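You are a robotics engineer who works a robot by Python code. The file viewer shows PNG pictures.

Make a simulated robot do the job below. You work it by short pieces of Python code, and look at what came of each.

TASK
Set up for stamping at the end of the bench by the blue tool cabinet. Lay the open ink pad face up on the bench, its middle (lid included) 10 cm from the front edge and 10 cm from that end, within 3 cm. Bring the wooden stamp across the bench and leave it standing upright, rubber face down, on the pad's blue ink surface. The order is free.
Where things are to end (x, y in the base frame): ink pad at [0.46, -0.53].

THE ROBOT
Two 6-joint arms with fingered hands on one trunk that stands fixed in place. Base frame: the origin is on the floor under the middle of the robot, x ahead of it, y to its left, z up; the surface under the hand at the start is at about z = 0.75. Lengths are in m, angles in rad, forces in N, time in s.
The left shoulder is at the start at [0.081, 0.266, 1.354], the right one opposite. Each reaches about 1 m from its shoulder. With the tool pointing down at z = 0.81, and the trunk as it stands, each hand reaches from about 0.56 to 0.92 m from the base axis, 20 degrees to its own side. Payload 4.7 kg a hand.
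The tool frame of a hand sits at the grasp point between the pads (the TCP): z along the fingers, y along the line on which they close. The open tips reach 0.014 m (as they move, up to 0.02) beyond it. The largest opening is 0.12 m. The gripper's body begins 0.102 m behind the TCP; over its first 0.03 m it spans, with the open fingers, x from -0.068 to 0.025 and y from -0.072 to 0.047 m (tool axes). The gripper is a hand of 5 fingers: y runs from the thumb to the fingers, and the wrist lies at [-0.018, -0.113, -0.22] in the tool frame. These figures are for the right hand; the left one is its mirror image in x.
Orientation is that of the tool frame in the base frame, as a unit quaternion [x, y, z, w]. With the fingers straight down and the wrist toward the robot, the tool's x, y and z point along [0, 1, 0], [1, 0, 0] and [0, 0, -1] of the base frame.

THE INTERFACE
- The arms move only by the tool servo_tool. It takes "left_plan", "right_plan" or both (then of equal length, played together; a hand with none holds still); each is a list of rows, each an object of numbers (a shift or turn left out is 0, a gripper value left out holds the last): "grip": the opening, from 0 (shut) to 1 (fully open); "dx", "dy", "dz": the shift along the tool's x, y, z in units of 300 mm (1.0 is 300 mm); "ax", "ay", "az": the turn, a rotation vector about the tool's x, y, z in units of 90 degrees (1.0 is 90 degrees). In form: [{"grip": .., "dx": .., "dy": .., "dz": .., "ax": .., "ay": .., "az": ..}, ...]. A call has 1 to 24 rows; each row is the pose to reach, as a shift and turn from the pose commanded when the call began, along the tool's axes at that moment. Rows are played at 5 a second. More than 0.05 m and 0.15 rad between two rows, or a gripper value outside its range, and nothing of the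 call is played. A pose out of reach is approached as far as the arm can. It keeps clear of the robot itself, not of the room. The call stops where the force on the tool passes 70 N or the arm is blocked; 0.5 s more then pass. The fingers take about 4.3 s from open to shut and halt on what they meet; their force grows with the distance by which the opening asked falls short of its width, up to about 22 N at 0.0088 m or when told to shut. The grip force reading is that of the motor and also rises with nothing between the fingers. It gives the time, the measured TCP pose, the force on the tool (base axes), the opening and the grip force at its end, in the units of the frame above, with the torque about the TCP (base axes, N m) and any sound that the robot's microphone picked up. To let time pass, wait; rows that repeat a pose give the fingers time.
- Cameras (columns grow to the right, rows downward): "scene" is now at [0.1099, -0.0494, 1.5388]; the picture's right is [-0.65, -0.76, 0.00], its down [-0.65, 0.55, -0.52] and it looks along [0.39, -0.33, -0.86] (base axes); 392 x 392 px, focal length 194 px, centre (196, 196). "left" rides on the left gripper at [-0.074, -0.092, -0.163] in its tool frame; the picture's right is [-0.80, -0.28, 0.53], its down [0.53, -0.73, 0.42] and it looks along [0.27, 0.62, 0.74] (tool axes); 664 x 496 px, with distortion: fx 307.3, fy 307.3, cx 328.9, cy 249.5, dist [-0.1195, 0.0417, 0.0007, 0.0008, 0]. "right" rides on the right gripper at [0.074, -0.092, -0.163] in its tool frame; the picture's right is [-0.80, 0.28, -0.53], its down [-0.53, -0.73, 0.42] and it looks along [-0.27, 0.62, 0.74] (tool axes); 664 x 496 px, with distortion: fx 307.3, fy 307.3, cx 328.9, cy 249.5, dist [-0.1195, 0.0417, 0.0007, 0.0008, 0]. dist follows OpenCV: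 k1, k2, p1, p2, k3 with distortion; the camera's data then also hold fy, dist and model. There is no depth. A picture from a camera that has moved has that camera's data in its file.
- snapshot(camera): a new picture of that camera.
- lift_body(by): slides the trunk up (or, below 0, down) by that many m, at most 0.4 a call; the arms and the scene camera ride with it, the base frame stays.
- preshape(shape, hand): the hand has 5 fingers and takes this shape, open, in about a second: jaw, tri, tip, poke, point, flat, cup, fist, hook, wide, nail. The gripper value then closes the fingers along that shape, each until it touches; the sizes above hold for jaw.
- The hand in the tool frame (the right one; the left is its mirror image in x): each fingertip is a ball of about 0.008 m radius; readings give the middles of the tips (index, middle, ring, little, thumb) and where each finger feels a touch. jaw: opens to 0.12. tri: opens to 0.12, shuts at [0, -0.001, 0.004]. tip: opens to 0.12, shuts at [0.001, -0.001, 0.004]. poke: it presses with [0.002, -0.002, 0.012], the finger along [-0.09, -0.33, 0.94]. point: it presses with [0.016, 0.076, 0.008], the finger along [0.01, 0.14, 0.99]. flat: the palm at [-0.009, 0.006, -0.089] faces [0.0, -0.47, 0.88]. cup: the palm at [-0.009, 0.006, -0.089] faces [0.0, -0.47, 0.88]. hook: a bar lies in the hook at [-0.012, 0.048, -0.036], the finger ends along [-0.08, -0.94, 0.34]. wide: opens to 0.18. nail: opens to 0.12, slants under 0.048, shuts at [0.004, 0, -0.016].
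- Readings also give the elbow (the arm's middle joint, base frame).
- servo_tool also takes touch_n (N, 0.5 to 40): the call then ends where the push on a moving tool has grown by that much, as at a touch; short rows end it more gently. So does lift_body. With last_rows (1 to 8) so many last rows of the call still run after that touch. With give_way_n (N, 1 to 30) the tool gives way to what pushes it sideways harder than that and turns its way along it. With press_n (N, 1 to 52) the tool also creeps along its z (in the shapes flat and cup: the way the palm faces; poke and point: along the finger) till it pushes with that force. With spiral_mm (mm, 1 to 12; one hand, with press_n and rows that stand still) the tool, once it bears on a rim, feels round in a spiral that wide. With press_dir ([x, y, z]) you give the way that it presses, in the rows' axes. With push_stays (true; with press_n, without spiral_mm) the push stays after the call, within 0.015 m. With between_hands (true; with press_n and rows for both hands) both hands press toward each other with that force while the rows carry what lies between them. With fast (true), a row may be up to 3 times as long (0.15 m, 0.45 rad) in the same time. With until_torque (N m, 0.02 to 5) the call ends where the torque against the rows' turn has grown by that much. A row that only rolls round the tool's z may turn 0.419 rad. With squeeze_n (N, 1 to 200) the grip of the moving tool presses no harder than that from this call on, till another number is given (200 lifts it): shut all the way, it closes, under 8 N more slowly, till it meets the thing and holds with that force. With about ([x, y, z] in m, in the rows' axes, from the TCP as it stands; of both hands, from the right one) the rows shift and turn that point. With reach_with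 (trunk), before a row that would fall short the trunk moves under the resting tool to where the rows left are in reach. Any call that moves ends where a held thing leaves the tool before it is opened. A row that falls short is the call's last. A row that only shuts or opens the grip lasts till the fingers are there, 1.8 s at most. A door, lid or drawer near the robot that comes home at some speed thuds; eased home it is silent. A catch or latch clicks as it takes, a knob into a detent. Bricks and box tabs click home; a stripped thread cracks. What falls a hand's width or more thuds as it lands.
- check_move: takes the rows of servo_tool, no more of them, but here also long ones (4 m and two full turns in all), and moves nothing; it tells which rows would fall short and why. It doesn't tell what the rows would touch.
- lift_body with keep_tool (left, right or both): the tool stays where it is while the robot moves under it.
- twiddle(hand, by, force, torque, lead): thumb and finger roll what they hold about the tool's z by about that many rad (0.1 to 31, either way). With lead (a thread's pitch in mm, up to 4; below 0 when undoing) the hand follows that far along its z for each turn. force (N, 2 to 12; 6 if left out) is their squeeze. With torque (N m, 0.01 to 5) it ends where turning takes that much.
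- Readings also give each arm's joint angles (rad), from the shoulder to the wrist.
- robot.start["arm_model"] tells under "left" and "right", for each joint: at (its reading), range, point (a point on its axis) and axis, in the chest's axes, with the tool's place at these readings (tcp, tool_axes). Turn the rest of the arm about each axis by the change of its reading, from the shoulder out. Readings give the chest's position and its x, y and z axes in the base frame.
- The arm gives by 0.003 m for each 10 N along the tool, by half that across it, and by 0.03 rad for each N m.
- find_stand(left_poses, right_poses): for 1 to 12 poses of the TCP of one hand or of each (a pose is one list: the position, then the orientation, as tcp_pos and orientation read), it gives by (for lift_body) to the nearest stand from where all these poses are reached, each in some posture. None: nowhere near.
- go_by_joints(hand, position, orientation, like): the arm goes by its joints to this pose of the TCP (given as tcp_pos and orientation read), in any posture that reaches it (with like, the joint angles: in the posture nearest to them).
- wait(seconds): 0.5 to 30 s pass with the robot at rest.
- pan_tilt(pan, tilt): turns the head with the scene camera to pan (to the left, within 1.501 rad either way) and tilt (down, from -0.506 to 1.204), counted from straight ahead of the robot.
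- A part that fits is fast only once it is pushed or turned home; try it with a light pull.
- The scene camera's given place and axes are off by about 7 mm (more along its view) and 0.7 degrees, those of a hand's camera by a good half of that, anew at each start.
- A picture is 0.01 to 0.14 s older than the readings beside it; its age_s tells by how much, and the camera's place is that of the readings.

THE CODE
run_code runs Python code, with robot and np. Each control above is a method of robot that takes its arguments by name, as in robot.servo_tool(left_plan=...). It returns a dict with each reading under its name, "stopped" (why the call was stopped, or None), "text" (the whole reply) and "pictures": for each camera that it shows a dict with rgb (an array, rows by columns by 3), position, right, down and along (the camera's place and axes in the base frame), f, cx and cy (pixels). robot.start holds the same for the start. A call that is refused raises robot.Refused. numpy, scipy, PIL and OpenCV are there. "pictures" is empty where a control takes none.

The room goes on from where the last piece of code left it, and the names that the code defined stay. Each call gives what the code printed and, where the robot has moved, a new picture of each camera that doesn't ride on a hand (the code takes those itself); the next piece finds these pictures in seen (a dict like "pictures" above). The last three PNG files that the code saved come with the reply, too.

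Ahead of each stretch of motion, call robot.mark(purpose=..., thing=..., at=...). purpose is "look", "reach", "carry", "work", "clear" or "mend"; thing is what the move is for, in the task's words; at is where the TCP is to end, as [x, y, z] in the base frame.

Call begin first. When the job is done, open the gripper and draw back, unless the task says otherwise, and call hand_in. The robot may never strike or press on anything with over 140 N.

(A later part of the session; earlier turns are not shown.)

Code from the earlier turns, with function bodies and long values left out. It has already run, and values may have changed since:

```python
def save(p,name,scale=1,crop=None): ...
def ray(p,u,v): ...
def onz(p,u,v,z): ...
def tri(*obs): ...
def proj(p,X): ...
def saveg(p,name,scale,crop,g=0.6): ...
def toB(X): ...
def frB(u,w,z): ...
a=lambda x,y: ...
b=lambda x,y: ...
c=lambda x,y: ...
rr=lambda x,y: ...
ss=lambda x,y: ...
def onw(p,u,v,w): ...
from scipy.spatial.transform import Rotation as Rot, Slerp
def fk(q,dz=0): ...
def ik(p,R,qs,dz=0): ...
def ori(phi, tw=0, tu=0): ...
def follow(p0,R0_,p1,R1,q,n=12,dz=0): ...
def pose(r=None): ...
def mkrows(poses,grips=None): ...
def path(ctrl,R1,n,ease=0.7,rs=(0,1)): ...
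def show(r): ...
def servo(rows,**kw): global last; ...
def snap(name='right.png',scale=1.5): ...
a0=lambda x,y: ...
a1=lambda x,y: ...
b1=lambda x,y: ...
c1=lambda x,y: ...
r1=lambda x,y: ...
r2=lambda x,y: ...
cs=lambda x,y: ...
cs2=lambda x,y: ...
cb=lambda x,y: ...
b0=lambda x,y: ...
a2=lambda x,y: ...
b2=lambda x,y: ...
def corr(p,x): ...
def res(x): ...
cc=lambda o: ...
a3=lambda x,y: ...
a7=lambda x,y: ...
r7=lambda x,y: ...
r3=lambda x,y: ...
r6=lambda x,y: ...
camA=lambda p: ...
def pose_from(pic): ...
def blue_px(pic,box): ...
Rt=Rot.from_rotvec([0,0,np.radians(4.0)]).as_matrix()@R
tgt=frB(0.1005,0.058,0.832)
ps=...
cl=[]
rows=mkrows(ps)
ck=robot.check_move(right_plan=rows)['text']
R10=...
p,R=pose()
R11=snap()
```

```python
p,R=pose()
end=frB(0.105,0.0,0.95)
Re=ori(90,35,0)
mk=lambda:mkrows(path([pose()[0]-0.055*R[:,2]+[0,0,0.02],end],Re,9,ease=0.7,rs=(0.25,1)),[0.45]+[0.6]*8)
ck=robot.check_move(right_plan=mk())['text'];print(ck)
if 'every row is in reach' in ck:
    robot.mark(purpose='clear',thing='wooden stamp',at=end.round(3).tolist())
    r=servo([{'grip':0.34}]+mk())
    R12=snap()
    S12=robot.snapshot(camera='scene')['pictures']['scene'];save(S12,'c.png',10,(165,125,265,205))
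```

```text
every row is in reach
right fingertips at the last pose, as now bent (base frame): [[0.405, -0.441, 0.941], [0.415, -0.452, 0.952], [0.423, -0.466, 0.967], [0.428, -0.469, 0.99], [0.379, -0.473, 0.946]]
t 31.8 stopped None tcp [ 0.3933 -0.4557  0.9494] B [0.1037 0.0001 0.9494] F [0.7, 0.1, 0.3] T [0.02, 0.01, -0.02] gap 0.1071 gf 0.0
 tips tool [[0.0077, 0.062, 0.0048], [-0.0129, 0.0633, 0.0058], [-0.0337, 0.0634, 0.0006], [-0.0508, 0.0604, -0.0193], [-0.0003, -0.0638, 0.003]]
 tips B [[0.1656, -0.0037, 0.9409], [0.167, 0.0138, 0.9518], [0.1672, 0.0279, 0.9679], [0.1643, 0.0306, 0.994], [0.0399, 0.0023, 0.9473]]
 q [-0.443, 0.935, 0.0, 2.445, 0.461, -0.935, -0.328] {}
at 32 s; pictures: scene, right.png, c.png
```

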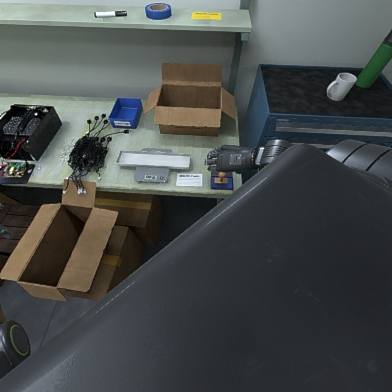

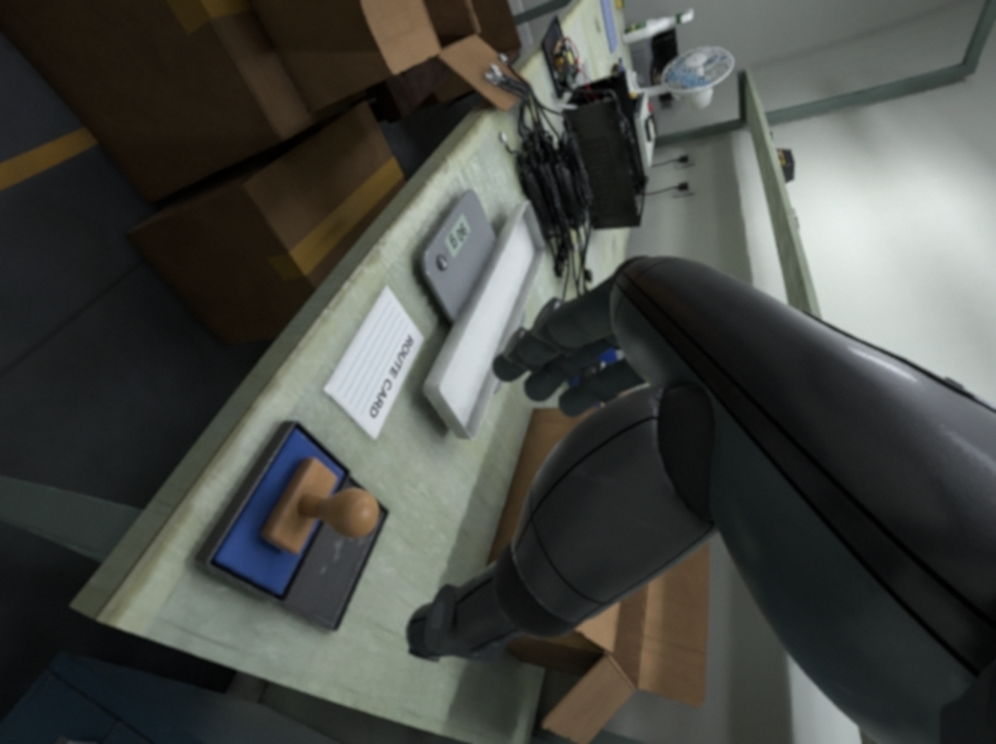

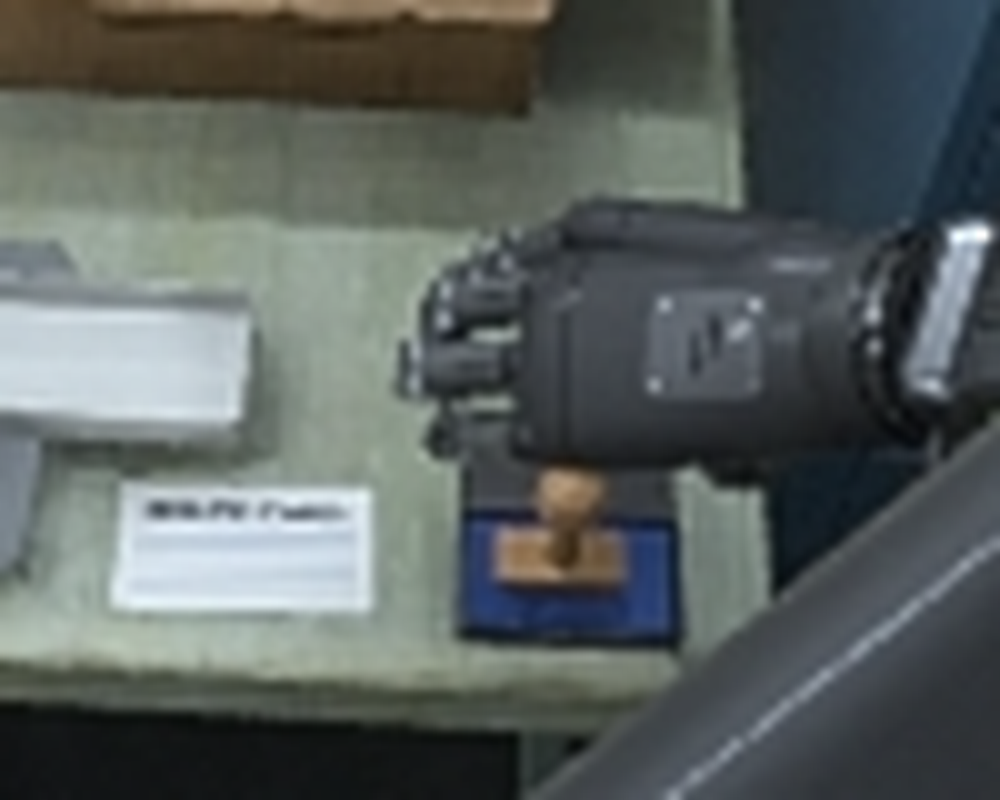

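```python
r12=lambda x,y:(R12,x/1.5,y/1.5)
cs_=[onz(*cc(r12(*q[:2])),q[2]) for q in [(297,421,0.766),(207,562,0.766),(335,629,0.756),(388,511,0.756)]]
m=np.mean(cs_,0);print([toB(x).round(3) for x in cs_],m,toB(m),'corner',toB(onz(*cc(r12(98,619)),0.7505)))
```

```text
[array([0.149, 0.026, 0.766]), array([0.043, 0.027, 0.766]), array([0.046, 0.17 , 0.756]), array([0.154, 0.168, 0.756])] [ 0.4575 -0.5294  0.761 ] [0.0982 0.0977 0.761 ] corner [-0.0023  0.0011  0.7505]
at 32 s; pictures: none, as the robot has not moved
```

Request:
hand_in()

```text
Handed in.
```

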